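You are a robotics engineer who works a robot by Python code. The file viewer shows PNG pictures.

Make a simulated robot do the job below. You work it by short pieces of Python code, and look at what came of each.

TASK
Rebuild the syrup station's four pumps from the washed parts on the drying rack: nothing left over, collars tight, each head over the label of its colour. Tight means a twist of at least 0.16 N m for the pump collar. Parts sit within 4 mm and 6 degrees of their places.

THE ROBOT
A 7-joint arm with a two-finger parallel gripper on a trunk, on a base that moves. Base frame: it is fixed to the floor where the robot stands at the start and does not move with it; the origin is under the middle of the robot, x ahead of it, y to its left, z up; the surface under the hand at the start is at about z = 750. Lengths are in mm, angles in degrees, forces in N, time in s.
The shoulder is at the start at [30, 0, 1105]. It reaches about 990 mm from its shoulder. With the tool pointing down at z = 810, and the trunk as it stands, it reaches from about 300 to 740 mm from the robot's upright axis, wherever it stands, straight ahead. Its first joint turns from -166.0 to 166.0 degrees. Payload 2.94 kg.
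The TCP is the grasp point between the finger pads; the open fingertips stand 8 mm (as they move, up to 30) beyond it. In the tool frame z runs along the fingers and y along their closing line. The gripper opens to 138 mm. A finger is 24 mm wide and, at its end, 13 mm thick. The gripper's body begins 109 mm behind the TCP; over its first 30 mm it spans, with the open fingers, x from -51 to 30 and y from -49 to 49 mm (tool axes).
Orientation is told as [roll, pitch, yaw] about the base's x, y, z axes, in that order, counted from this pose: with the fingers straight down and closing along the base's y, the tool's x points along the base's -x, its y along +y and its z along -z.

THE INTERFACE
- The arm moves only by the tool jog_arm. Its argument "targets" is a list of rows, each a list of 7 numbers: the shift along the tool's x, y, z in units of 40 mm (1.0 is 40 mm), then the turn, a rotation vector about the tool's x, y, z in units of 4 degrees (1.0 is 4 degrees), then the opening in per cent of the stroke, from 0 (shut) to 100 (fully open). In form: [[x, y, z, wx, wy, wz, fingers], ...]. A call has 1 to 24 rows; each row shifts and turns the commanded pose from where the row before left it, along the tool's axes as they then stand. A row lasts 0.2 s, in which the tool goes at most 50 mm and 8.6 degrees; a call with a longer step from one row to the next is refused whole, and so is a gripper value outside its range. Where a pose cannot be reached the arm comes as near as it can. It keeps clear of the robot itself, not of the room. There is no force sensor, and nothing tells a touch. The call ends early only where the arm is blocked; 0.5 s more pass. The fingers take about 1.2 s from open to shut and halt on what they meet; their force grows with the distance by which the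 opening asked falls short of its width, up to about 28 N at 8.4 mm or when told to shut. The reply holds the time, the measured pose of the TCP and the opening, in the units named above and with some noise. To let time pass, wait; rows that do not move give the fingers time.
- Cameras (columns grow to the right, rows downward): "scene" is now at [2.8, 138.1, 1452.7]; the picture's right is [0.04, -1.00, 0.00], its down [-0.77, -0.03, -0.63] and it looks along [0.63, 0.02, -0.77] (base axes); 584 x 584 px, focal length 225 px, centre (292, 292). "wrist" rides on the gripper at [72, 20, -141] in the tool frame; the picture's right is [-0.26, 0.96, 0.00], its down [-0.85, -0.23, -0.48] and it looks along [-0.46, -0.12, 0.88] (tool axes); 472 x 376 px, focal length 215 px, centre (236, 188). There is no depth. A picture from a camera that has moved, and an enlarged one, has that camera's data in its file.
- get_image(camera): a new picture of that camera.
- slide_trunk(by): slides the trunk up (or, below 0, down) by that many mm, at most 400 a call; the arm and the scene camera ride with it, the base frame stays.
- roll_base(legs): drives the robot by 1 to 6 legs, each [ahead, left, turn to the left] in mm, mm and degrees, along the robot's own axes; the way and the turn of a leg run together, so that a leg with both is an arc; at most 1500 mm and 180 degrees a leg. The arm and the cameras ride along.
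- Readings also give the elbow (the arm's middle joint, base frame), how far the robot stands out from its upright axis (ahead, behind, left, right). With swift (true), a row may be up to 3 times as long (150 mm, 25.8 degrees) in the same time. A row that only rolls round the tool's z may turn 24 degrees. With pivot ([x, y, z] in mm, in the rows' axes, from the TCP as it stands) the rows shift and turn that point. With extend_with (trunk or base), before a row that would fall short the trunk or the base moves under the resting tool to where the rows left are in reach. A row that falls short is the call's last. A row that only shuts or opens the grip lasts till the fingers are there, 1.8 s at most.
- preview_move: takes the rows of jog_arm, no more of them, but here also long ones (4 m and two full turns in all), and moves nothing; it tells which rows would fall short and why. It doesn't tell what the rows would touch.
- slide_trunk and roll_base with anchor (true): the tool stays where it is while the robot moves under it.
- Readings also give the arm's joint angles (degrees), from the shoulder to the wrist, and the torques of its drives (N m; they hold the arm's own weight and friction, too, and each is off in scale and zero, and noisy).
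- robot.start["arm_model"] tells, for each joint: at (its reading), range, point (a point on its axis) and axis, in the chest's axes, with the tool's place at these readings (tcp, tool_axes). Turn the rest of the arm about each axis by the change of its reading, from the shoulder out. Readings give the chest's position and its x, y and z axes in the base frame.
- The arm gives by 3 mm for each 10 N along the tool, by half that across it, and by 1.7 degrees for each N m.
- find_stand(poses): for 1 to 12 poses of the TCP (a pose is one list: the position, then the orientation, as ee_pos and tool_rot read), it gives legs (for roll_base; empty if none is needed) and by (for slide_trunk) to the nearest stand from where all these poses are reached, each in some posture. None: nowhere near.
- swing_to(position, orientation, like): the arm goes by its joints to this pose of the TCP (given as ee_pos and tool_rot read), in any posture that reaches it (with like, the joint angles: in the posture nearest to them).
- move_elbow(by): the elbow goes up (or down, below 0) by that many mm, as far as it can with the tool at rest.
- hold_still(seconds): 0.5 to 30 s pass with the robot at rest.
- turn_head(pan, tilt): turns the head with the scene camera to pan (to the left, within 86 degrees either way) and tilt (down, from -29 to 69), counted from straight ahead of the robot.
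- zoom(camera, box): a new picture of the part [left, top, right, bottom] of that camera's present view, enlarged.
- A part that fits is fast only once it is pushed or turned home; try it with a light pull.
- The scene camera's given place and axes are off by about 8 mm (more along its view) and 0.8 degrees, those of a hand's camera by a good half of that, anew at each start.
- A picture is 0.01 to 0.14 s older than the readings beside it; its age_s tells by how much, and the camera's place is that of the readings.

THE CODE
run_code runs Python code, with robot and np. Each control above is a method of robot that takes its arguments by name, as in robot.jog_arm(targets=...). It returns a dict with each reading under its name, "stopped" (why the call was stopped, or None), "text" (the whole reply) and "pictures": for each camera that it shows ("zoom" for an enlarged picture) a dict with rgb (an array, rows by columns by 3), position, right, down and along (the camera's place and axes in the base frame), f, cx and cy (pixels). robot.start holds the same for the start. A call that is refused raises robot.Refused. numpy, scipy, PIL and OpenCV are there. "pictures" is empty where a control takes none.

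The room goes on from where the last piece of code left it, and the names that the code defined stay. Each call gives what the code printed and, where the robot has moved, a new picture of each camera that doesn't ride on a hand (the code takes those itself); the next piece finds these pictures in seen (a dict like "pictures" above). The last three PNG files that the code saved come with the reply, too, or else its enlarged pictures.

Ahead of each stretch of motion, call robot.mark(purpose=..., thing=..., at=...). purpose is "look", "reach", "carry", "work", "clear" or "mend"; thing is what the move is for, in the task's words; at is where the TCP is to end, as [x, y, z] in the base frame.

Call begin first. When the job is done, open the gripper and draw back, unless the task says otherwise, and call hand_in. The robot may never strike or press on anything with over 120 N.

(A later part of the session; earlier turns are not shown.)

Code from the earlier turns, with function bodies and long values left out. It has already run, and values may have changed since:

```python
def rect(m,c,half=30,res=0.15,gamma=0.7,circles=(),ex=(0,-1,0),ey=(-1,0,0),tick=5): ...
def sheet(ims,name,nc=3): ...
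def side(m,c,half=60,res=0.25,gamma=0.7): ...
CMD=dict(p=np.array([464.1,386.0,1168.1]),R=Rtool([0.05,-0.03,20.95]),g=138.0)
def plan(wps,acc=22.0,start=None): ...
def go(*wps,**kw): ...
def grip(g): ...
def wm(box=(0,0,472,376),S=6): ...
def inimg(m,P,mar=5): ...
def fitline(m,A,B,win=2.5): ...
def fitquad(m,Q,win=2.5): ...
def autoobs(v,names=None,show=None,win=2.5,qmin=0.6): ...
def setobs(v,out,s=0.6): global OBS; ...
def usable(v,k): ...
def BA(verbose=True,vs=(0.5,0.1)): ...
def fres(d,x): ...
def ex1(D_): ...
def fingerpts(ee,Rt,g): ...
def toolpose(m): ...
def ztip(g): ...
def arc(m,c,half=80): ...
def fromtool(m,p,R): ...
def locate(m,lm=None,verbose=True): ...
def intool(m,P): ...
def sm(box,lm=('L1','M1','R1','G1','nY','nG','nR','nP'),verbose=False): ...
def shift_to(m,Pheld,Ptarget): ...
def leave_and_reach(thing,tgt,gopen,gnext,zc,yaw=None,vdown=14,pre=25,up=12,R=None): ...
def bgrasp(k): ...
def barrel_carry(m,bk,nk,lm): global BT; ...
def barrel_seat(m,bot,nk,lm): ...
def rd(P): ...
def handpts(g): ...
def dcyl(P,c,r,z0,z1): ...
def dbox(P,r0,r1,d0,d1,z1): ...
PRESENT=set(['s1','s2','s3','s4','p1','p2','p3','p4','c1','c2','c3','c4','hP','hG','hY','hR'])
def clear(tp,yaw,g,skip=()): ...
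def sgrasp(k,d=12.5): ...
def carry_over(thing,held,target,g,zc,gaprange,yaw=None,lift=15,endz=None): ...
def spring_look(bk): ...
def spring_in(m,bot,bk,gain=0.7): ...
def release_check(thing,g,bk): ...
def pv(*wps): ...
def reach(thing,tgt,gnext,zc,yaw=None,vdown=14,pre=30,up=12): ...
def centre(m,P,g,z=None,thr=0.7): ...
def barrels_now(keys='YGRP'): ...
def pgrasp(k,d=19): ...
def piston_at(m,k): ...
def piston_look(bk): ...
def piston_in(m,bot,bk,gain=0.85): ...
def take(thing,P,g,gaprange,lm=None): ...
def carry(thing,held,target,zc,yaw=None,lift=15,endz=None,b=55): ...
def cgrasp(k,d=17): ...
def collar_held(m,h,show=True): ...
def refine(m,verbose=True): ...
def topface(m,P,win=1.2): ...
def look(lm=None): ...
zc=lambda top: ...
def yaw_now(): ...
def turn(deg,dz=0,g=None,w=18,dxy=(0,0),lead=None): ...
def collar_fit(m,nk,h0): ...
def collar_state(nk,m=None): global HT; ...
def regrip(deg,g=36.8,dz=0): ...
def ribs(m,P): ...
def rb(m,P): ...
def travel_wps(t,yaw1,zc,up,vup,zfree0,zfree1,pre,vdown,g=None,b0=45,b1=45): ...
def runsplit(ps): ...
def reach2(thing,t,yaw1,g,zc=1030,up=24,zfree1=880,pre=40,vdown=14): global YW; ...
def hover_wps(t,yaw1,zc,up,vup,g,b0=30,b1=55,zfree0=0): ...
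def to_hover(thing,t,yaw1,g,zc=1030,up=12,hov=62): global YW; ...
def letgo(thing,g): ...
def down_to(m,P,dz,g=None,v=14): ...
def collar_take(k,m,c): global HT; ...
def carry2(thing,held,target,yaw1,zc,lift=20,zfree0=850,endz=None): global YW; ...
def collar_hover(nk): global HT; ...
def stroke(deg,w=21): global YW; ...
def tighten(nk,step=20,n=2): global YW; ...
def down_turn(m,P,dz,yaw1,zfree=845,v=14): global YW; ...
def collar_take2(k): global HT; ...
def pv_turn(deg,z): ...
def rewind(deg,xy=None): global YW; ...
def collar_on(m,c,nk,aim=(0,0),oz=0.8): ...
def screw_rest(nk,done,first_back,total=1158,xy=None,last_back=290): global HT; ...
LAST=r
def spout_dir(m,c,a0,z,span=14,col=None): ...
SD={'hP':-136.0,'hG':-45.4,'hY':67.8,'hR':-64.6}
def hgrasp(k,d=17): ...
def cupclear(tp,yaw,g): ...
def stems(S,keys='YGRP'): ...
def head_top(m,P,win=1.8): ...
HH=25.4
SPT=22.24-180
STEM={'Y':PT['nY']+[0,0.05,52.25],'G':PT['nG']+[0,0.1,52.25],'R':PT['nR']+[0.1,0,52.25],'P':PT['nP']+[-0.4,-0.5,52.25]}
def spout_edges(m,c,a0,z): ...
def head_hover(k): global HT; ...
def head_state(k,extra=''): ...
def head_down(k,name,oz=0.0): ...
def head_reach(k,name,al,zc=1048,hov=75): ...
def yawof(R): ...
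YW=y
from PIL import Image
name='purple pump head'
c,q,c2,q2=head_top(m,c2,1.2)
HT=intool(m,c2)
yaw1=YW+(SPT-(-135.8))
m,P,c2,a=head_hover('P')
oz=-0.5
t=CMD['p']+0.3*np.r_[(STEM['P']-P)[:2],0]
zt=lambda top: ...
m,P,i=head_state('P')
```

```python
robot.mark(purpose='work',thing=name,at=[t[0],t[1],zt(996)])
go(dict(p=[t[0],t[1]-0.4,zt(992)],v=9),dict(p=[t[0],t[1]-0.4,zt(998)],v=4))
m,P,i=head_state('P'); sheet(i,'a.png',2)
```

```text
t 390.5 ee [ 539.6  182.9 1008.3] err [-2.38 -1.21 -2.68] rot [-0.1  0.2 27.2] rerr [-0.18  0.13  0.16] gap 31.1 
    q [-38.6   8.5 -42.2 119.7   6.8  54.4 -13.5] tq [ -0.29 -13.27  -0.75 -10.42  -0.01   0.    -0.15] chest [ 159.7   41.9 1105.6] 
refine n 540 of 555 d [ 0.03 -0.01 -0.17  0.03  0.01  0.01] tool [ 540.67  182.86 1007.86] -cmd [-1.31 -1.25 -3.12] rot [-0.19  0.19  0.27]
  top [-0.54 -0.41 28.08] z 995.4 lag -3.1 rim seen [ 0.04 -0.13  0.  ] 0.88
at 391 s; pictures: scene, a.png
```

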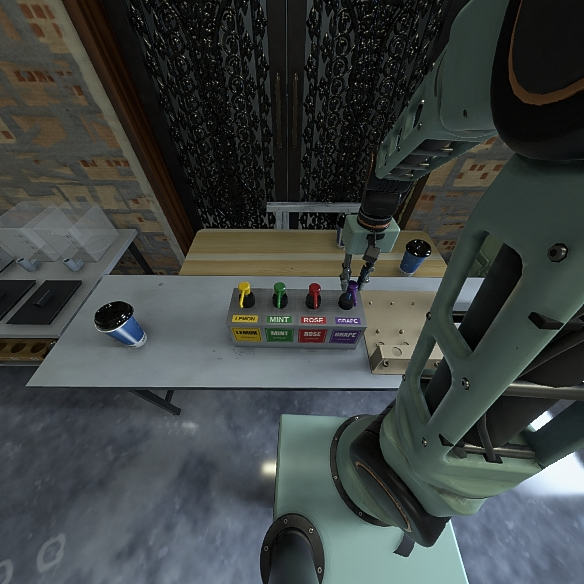

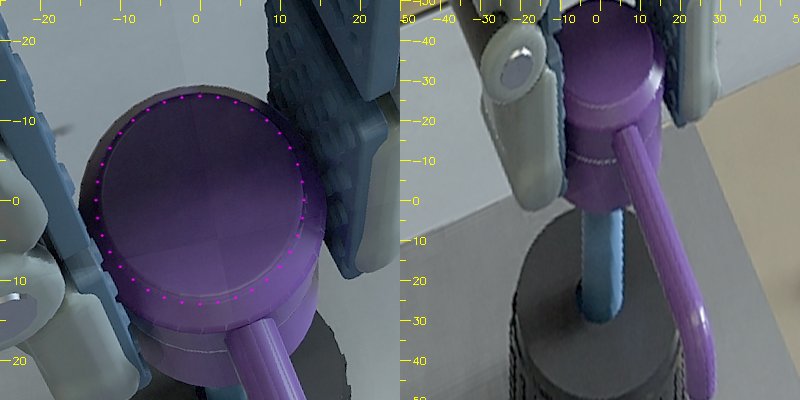

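```python
m=head_down('P',name,oz)
p=CMD['p'].copy()
w_=[dict(p=p+[0,0,28],v=22),dict(p=p+[0,0,95],v=40,b=40,g=70),dict(p=p+[-25,-55,125],v=40,g=100)]
pv(*w_); print([ (a.round(0),round(g)) for a,R,g in plan(w_)])
```

```text
t 391.5 ee [540.5 184.4 993. ] err [-1.48  0.29  0.22] rot [-0.2  0.1 27.2] rerr [-0.22 -0.    0.16] gap 31.1 
    q [-40.6  10.6 -44.8 121.1   9.3  51.8 -15.7] tq [ -0.9  -11.5   -1.19  -6.87  -0.14   0.    -0.02] chest [ 159.3   41.7 1105.8] 
refine n 540 of 559 d [-0.18 -0.07  0.02  0.06 -0.11  0.  ] tool [540.52 183.47 992.57] -cmd [-1.46 -0.64 -0.21] rot [-0.11 -0.    0.23]
  top [-0.65  0.22 12.79] z 980.1 lag -0.2 rim seen [ 0.01 -0.14  0.  ] 0.9
t 392.0 ee [540.4 184.5 993. ] err [-1.58  0.39  0.22] rot [-0.2  0.1 27.2] rerr [-0.22 -0.    0.16] gap 41.6 
    q [-40.6  10.6 -44.8 121.1   9.3  51.8 -15.7] tq [ -0.45 -10.49  -0.76  -7.    -0.02   0.07  -0.05] chest [ 159.3   41.7 1105.8] 
refine n 542 of 562 d [-0.18 -0.09  0.01  0.07 -0.12  0.01] tool [540.4  183.48 992.6 ] -cmd [-1.58 -0.63 -0.18] rot [-0.1   0.    0.24]
face [-1.43 -0.42  0.  ] 0.63 rim [-1.66 -0.09  0.  ] 0.99
released: spout err -0.1
every row is in reach
[(array([ 542.,  184., 1009.]), 42), (array([ 542.,  184., 1033.]), 50), (array([ 540.,  181., 1072.]), 70), (array([ 530.,  159., 1101.]), 92), (array([ 521.,  138., 1113.]), 100), (array([ 517.,  129., 1118.]), 100)]
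at 392 s; pictures: scene, a.png
```

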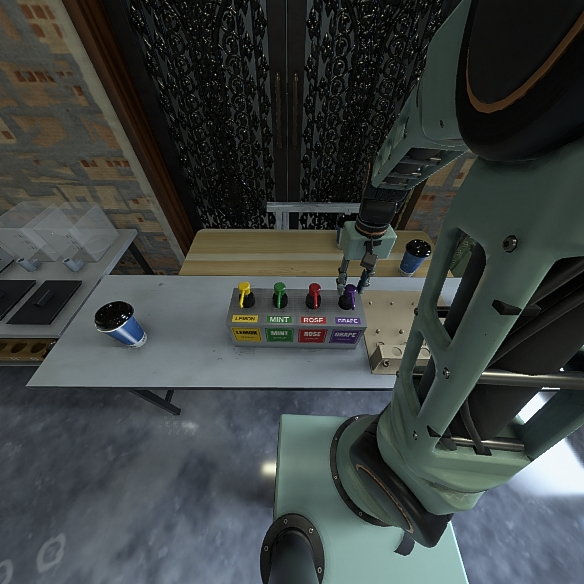

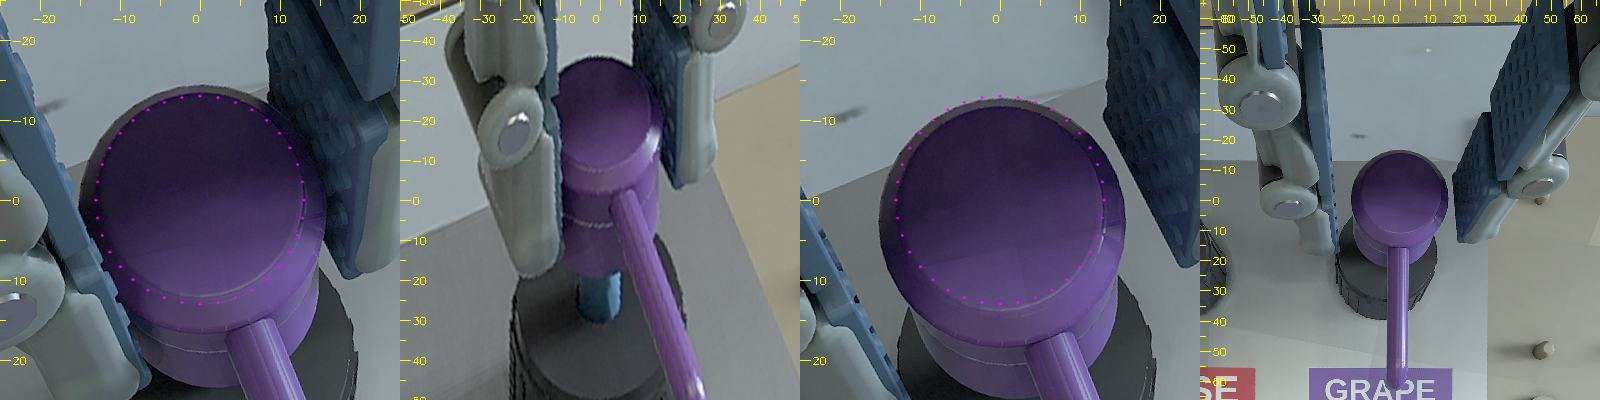

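```python
robot.mark(purpose='clear',thing=name,at=[float(a) for a in w_[-1]['p']]); go(*w_)
Image.fromarray(robot.get_image(camera='wrist')['pictures']['wrist']['rgb']).resize((1180,940)).save('w.png')
z=robot.zoom(camera='scene',box=[222,250,380,360]); Image.fromarray(z['pictures']['zoom']['rgb']).resize((1106,770)).save('z.png')
S=sm([222,230,380,330])
ims=[]
for k in 'YGRP':
    P=np.r_[STEM[k][:2],980.3]; c,q,c2,q2=head_top(S,P,2.0); a,hw=spout_edges(S,c2,SPT,974.2); print(k,'spout err %.1f hw %.1f'%(a-SPT,hw))
    ims.append(side(S,STEM[k]-[0,0,20],60,0.3,gamma=0.6))
sheet(ims,'a.png',4)
```

```text
t 393.8 ee [ 516.3  128.7 1117.5] err [-0.68 -0.41 -0.28] rot [-0.2  0.2 27.1] rerr [-0.27  0.09  0.06] gap 100.3 
    q [-41.1  -9.1 -43.9 114.7  -6.8  72.2  -6.5] tq [-0.79 -5.07  0.71 -8.3   0.    0.13 -0.05] chest [ 159.4   41.8 1105.8] 
face [-1.19 -1.42  0.  ] 0.6 rim [-1.25 -1.57  0.  ] 0.89
Y spout err 0.1 hw 3.7
face [-0.82 -1.98  0.  ] 0.59 rim [-0.95 -1.3   0.  ] 0.94
G spout err -0.2 hw 3.7
face [-1.65 -0.44  0.  ] 0.58 rim [-1.8   0.14  0.  ] 0.96
R spout err 0.3 hw 3.7
face [-2.14 -0.35  0.  ] 0.49 rim [-2.1   0.15  0.  ] 0.95
P spout err -0.3 hw 3.8
at 394 s; pictures: scene, w.png, z.png, a.png
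```

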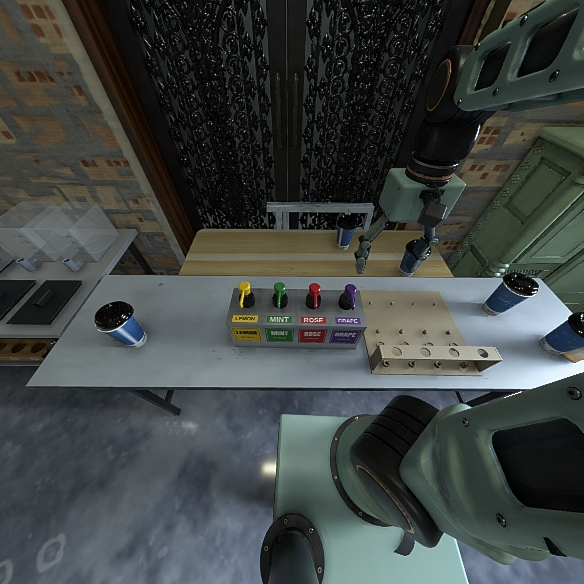

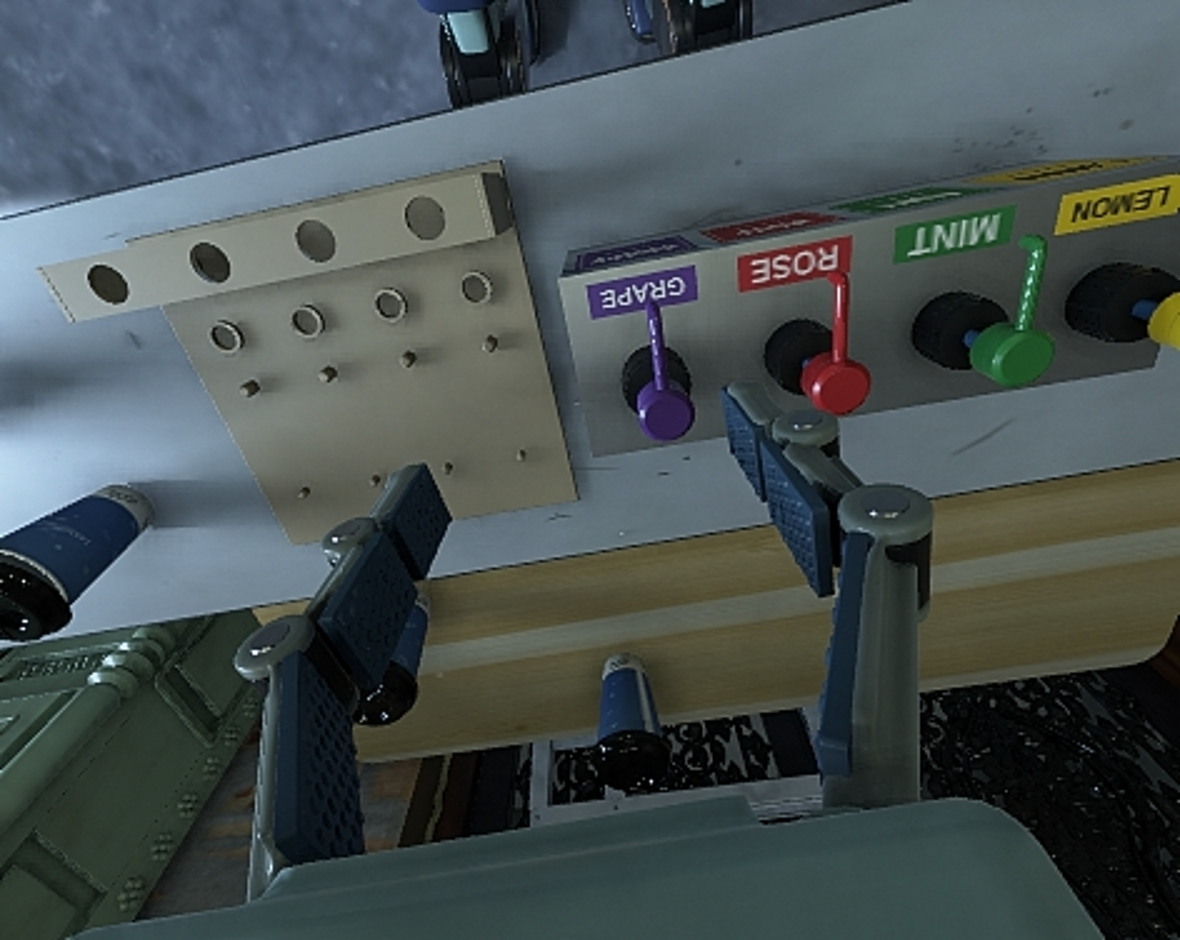

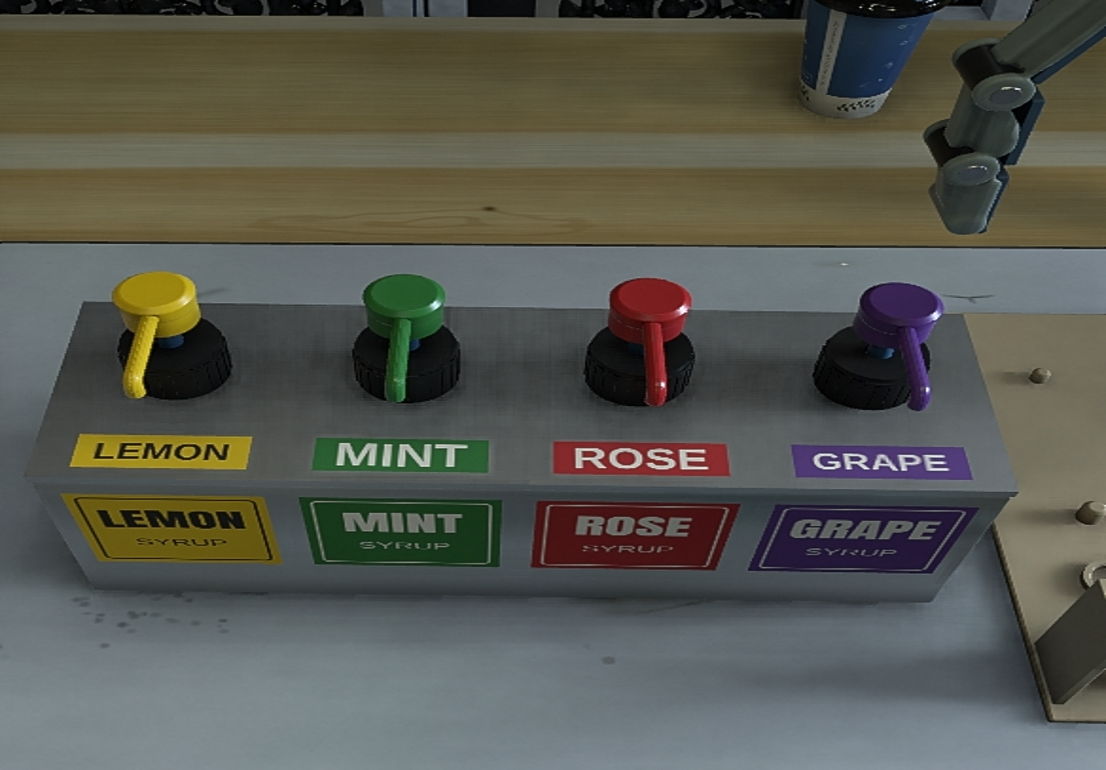

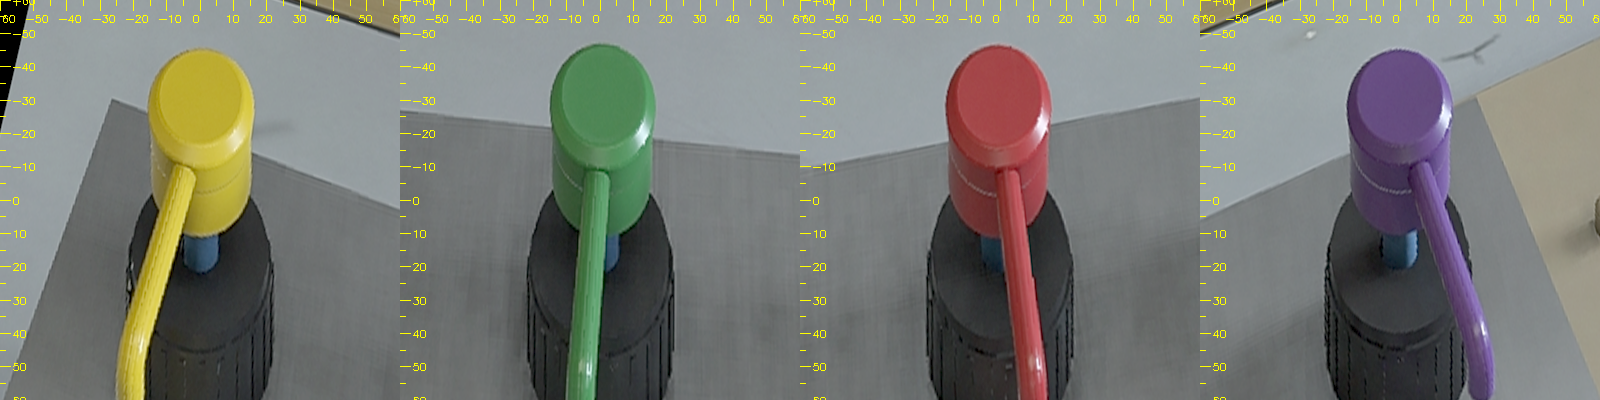

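```python
z=robot.zoom(camera='scene',box=[350,270,520,390]); Image.fromarray(z['pictures']['zoom']['rgb']).resize((1190,840)).save('z.png')
z=robot.zoom(camera='scene',box=[20,190,584,420]); Image.fromarray(z['pictures']['zoom']['rgb']).resize((1692,690)).save('z2.png')
Image.fromarray(robot.start['pictures']['scene']['rgb']).resize((876,876)).save('s0.png')
```

```text
at 394 s; pictures: z.png, z2.png, s0.png
```

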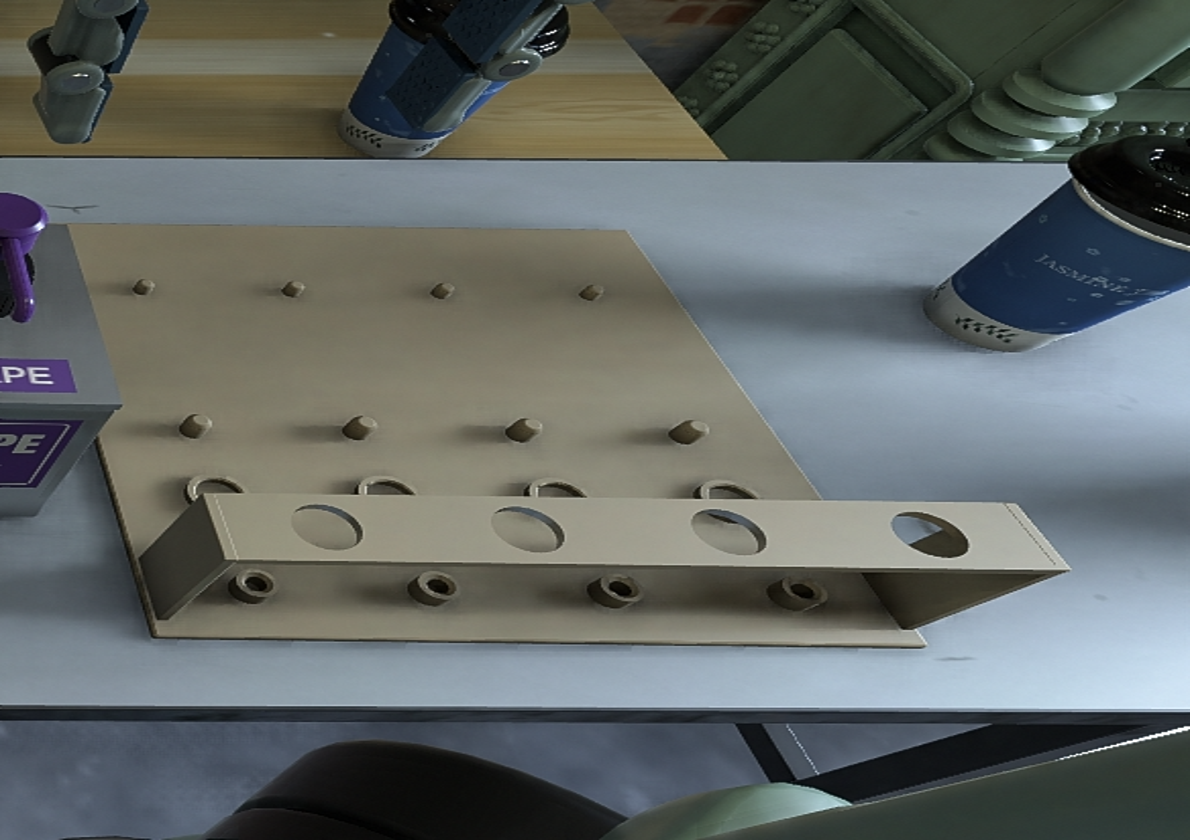

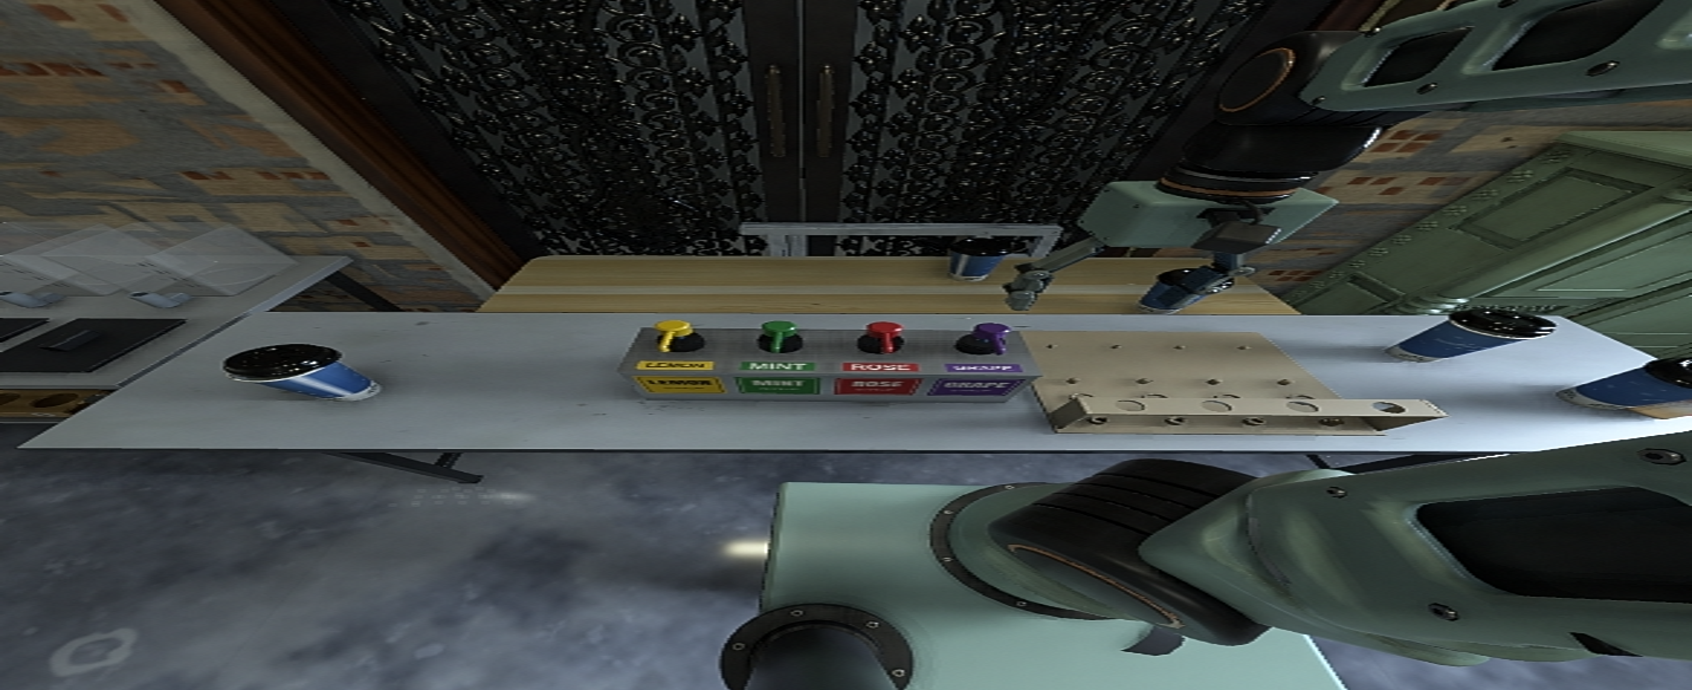

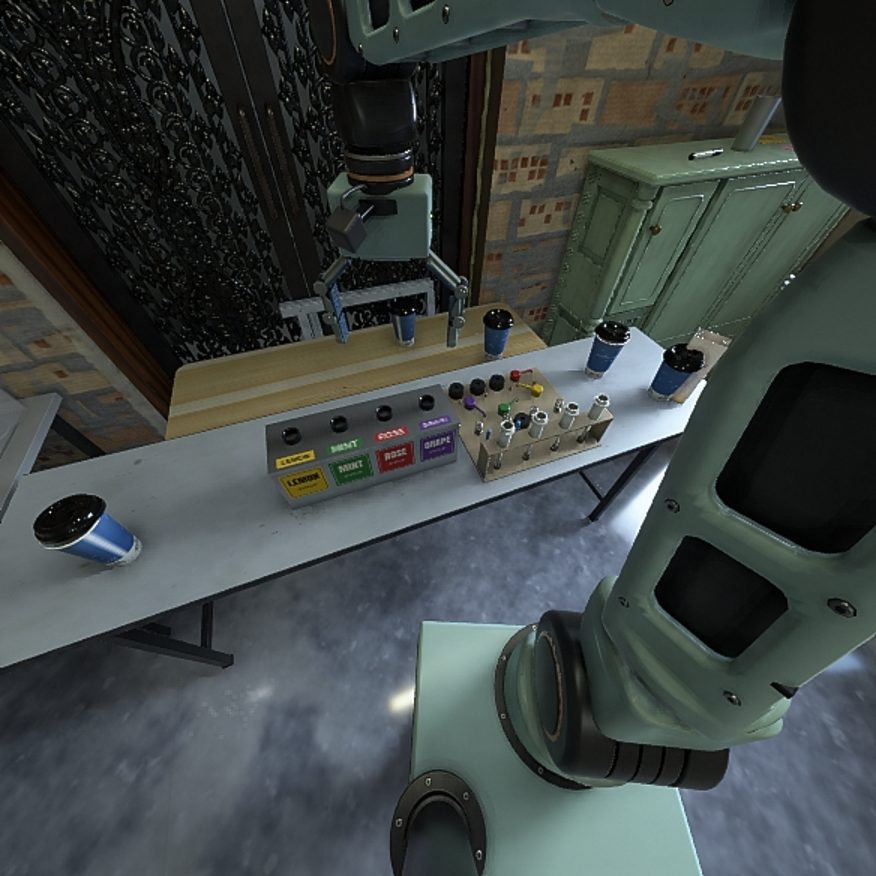

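Request:
hand_in()

```text
Handed in.
```

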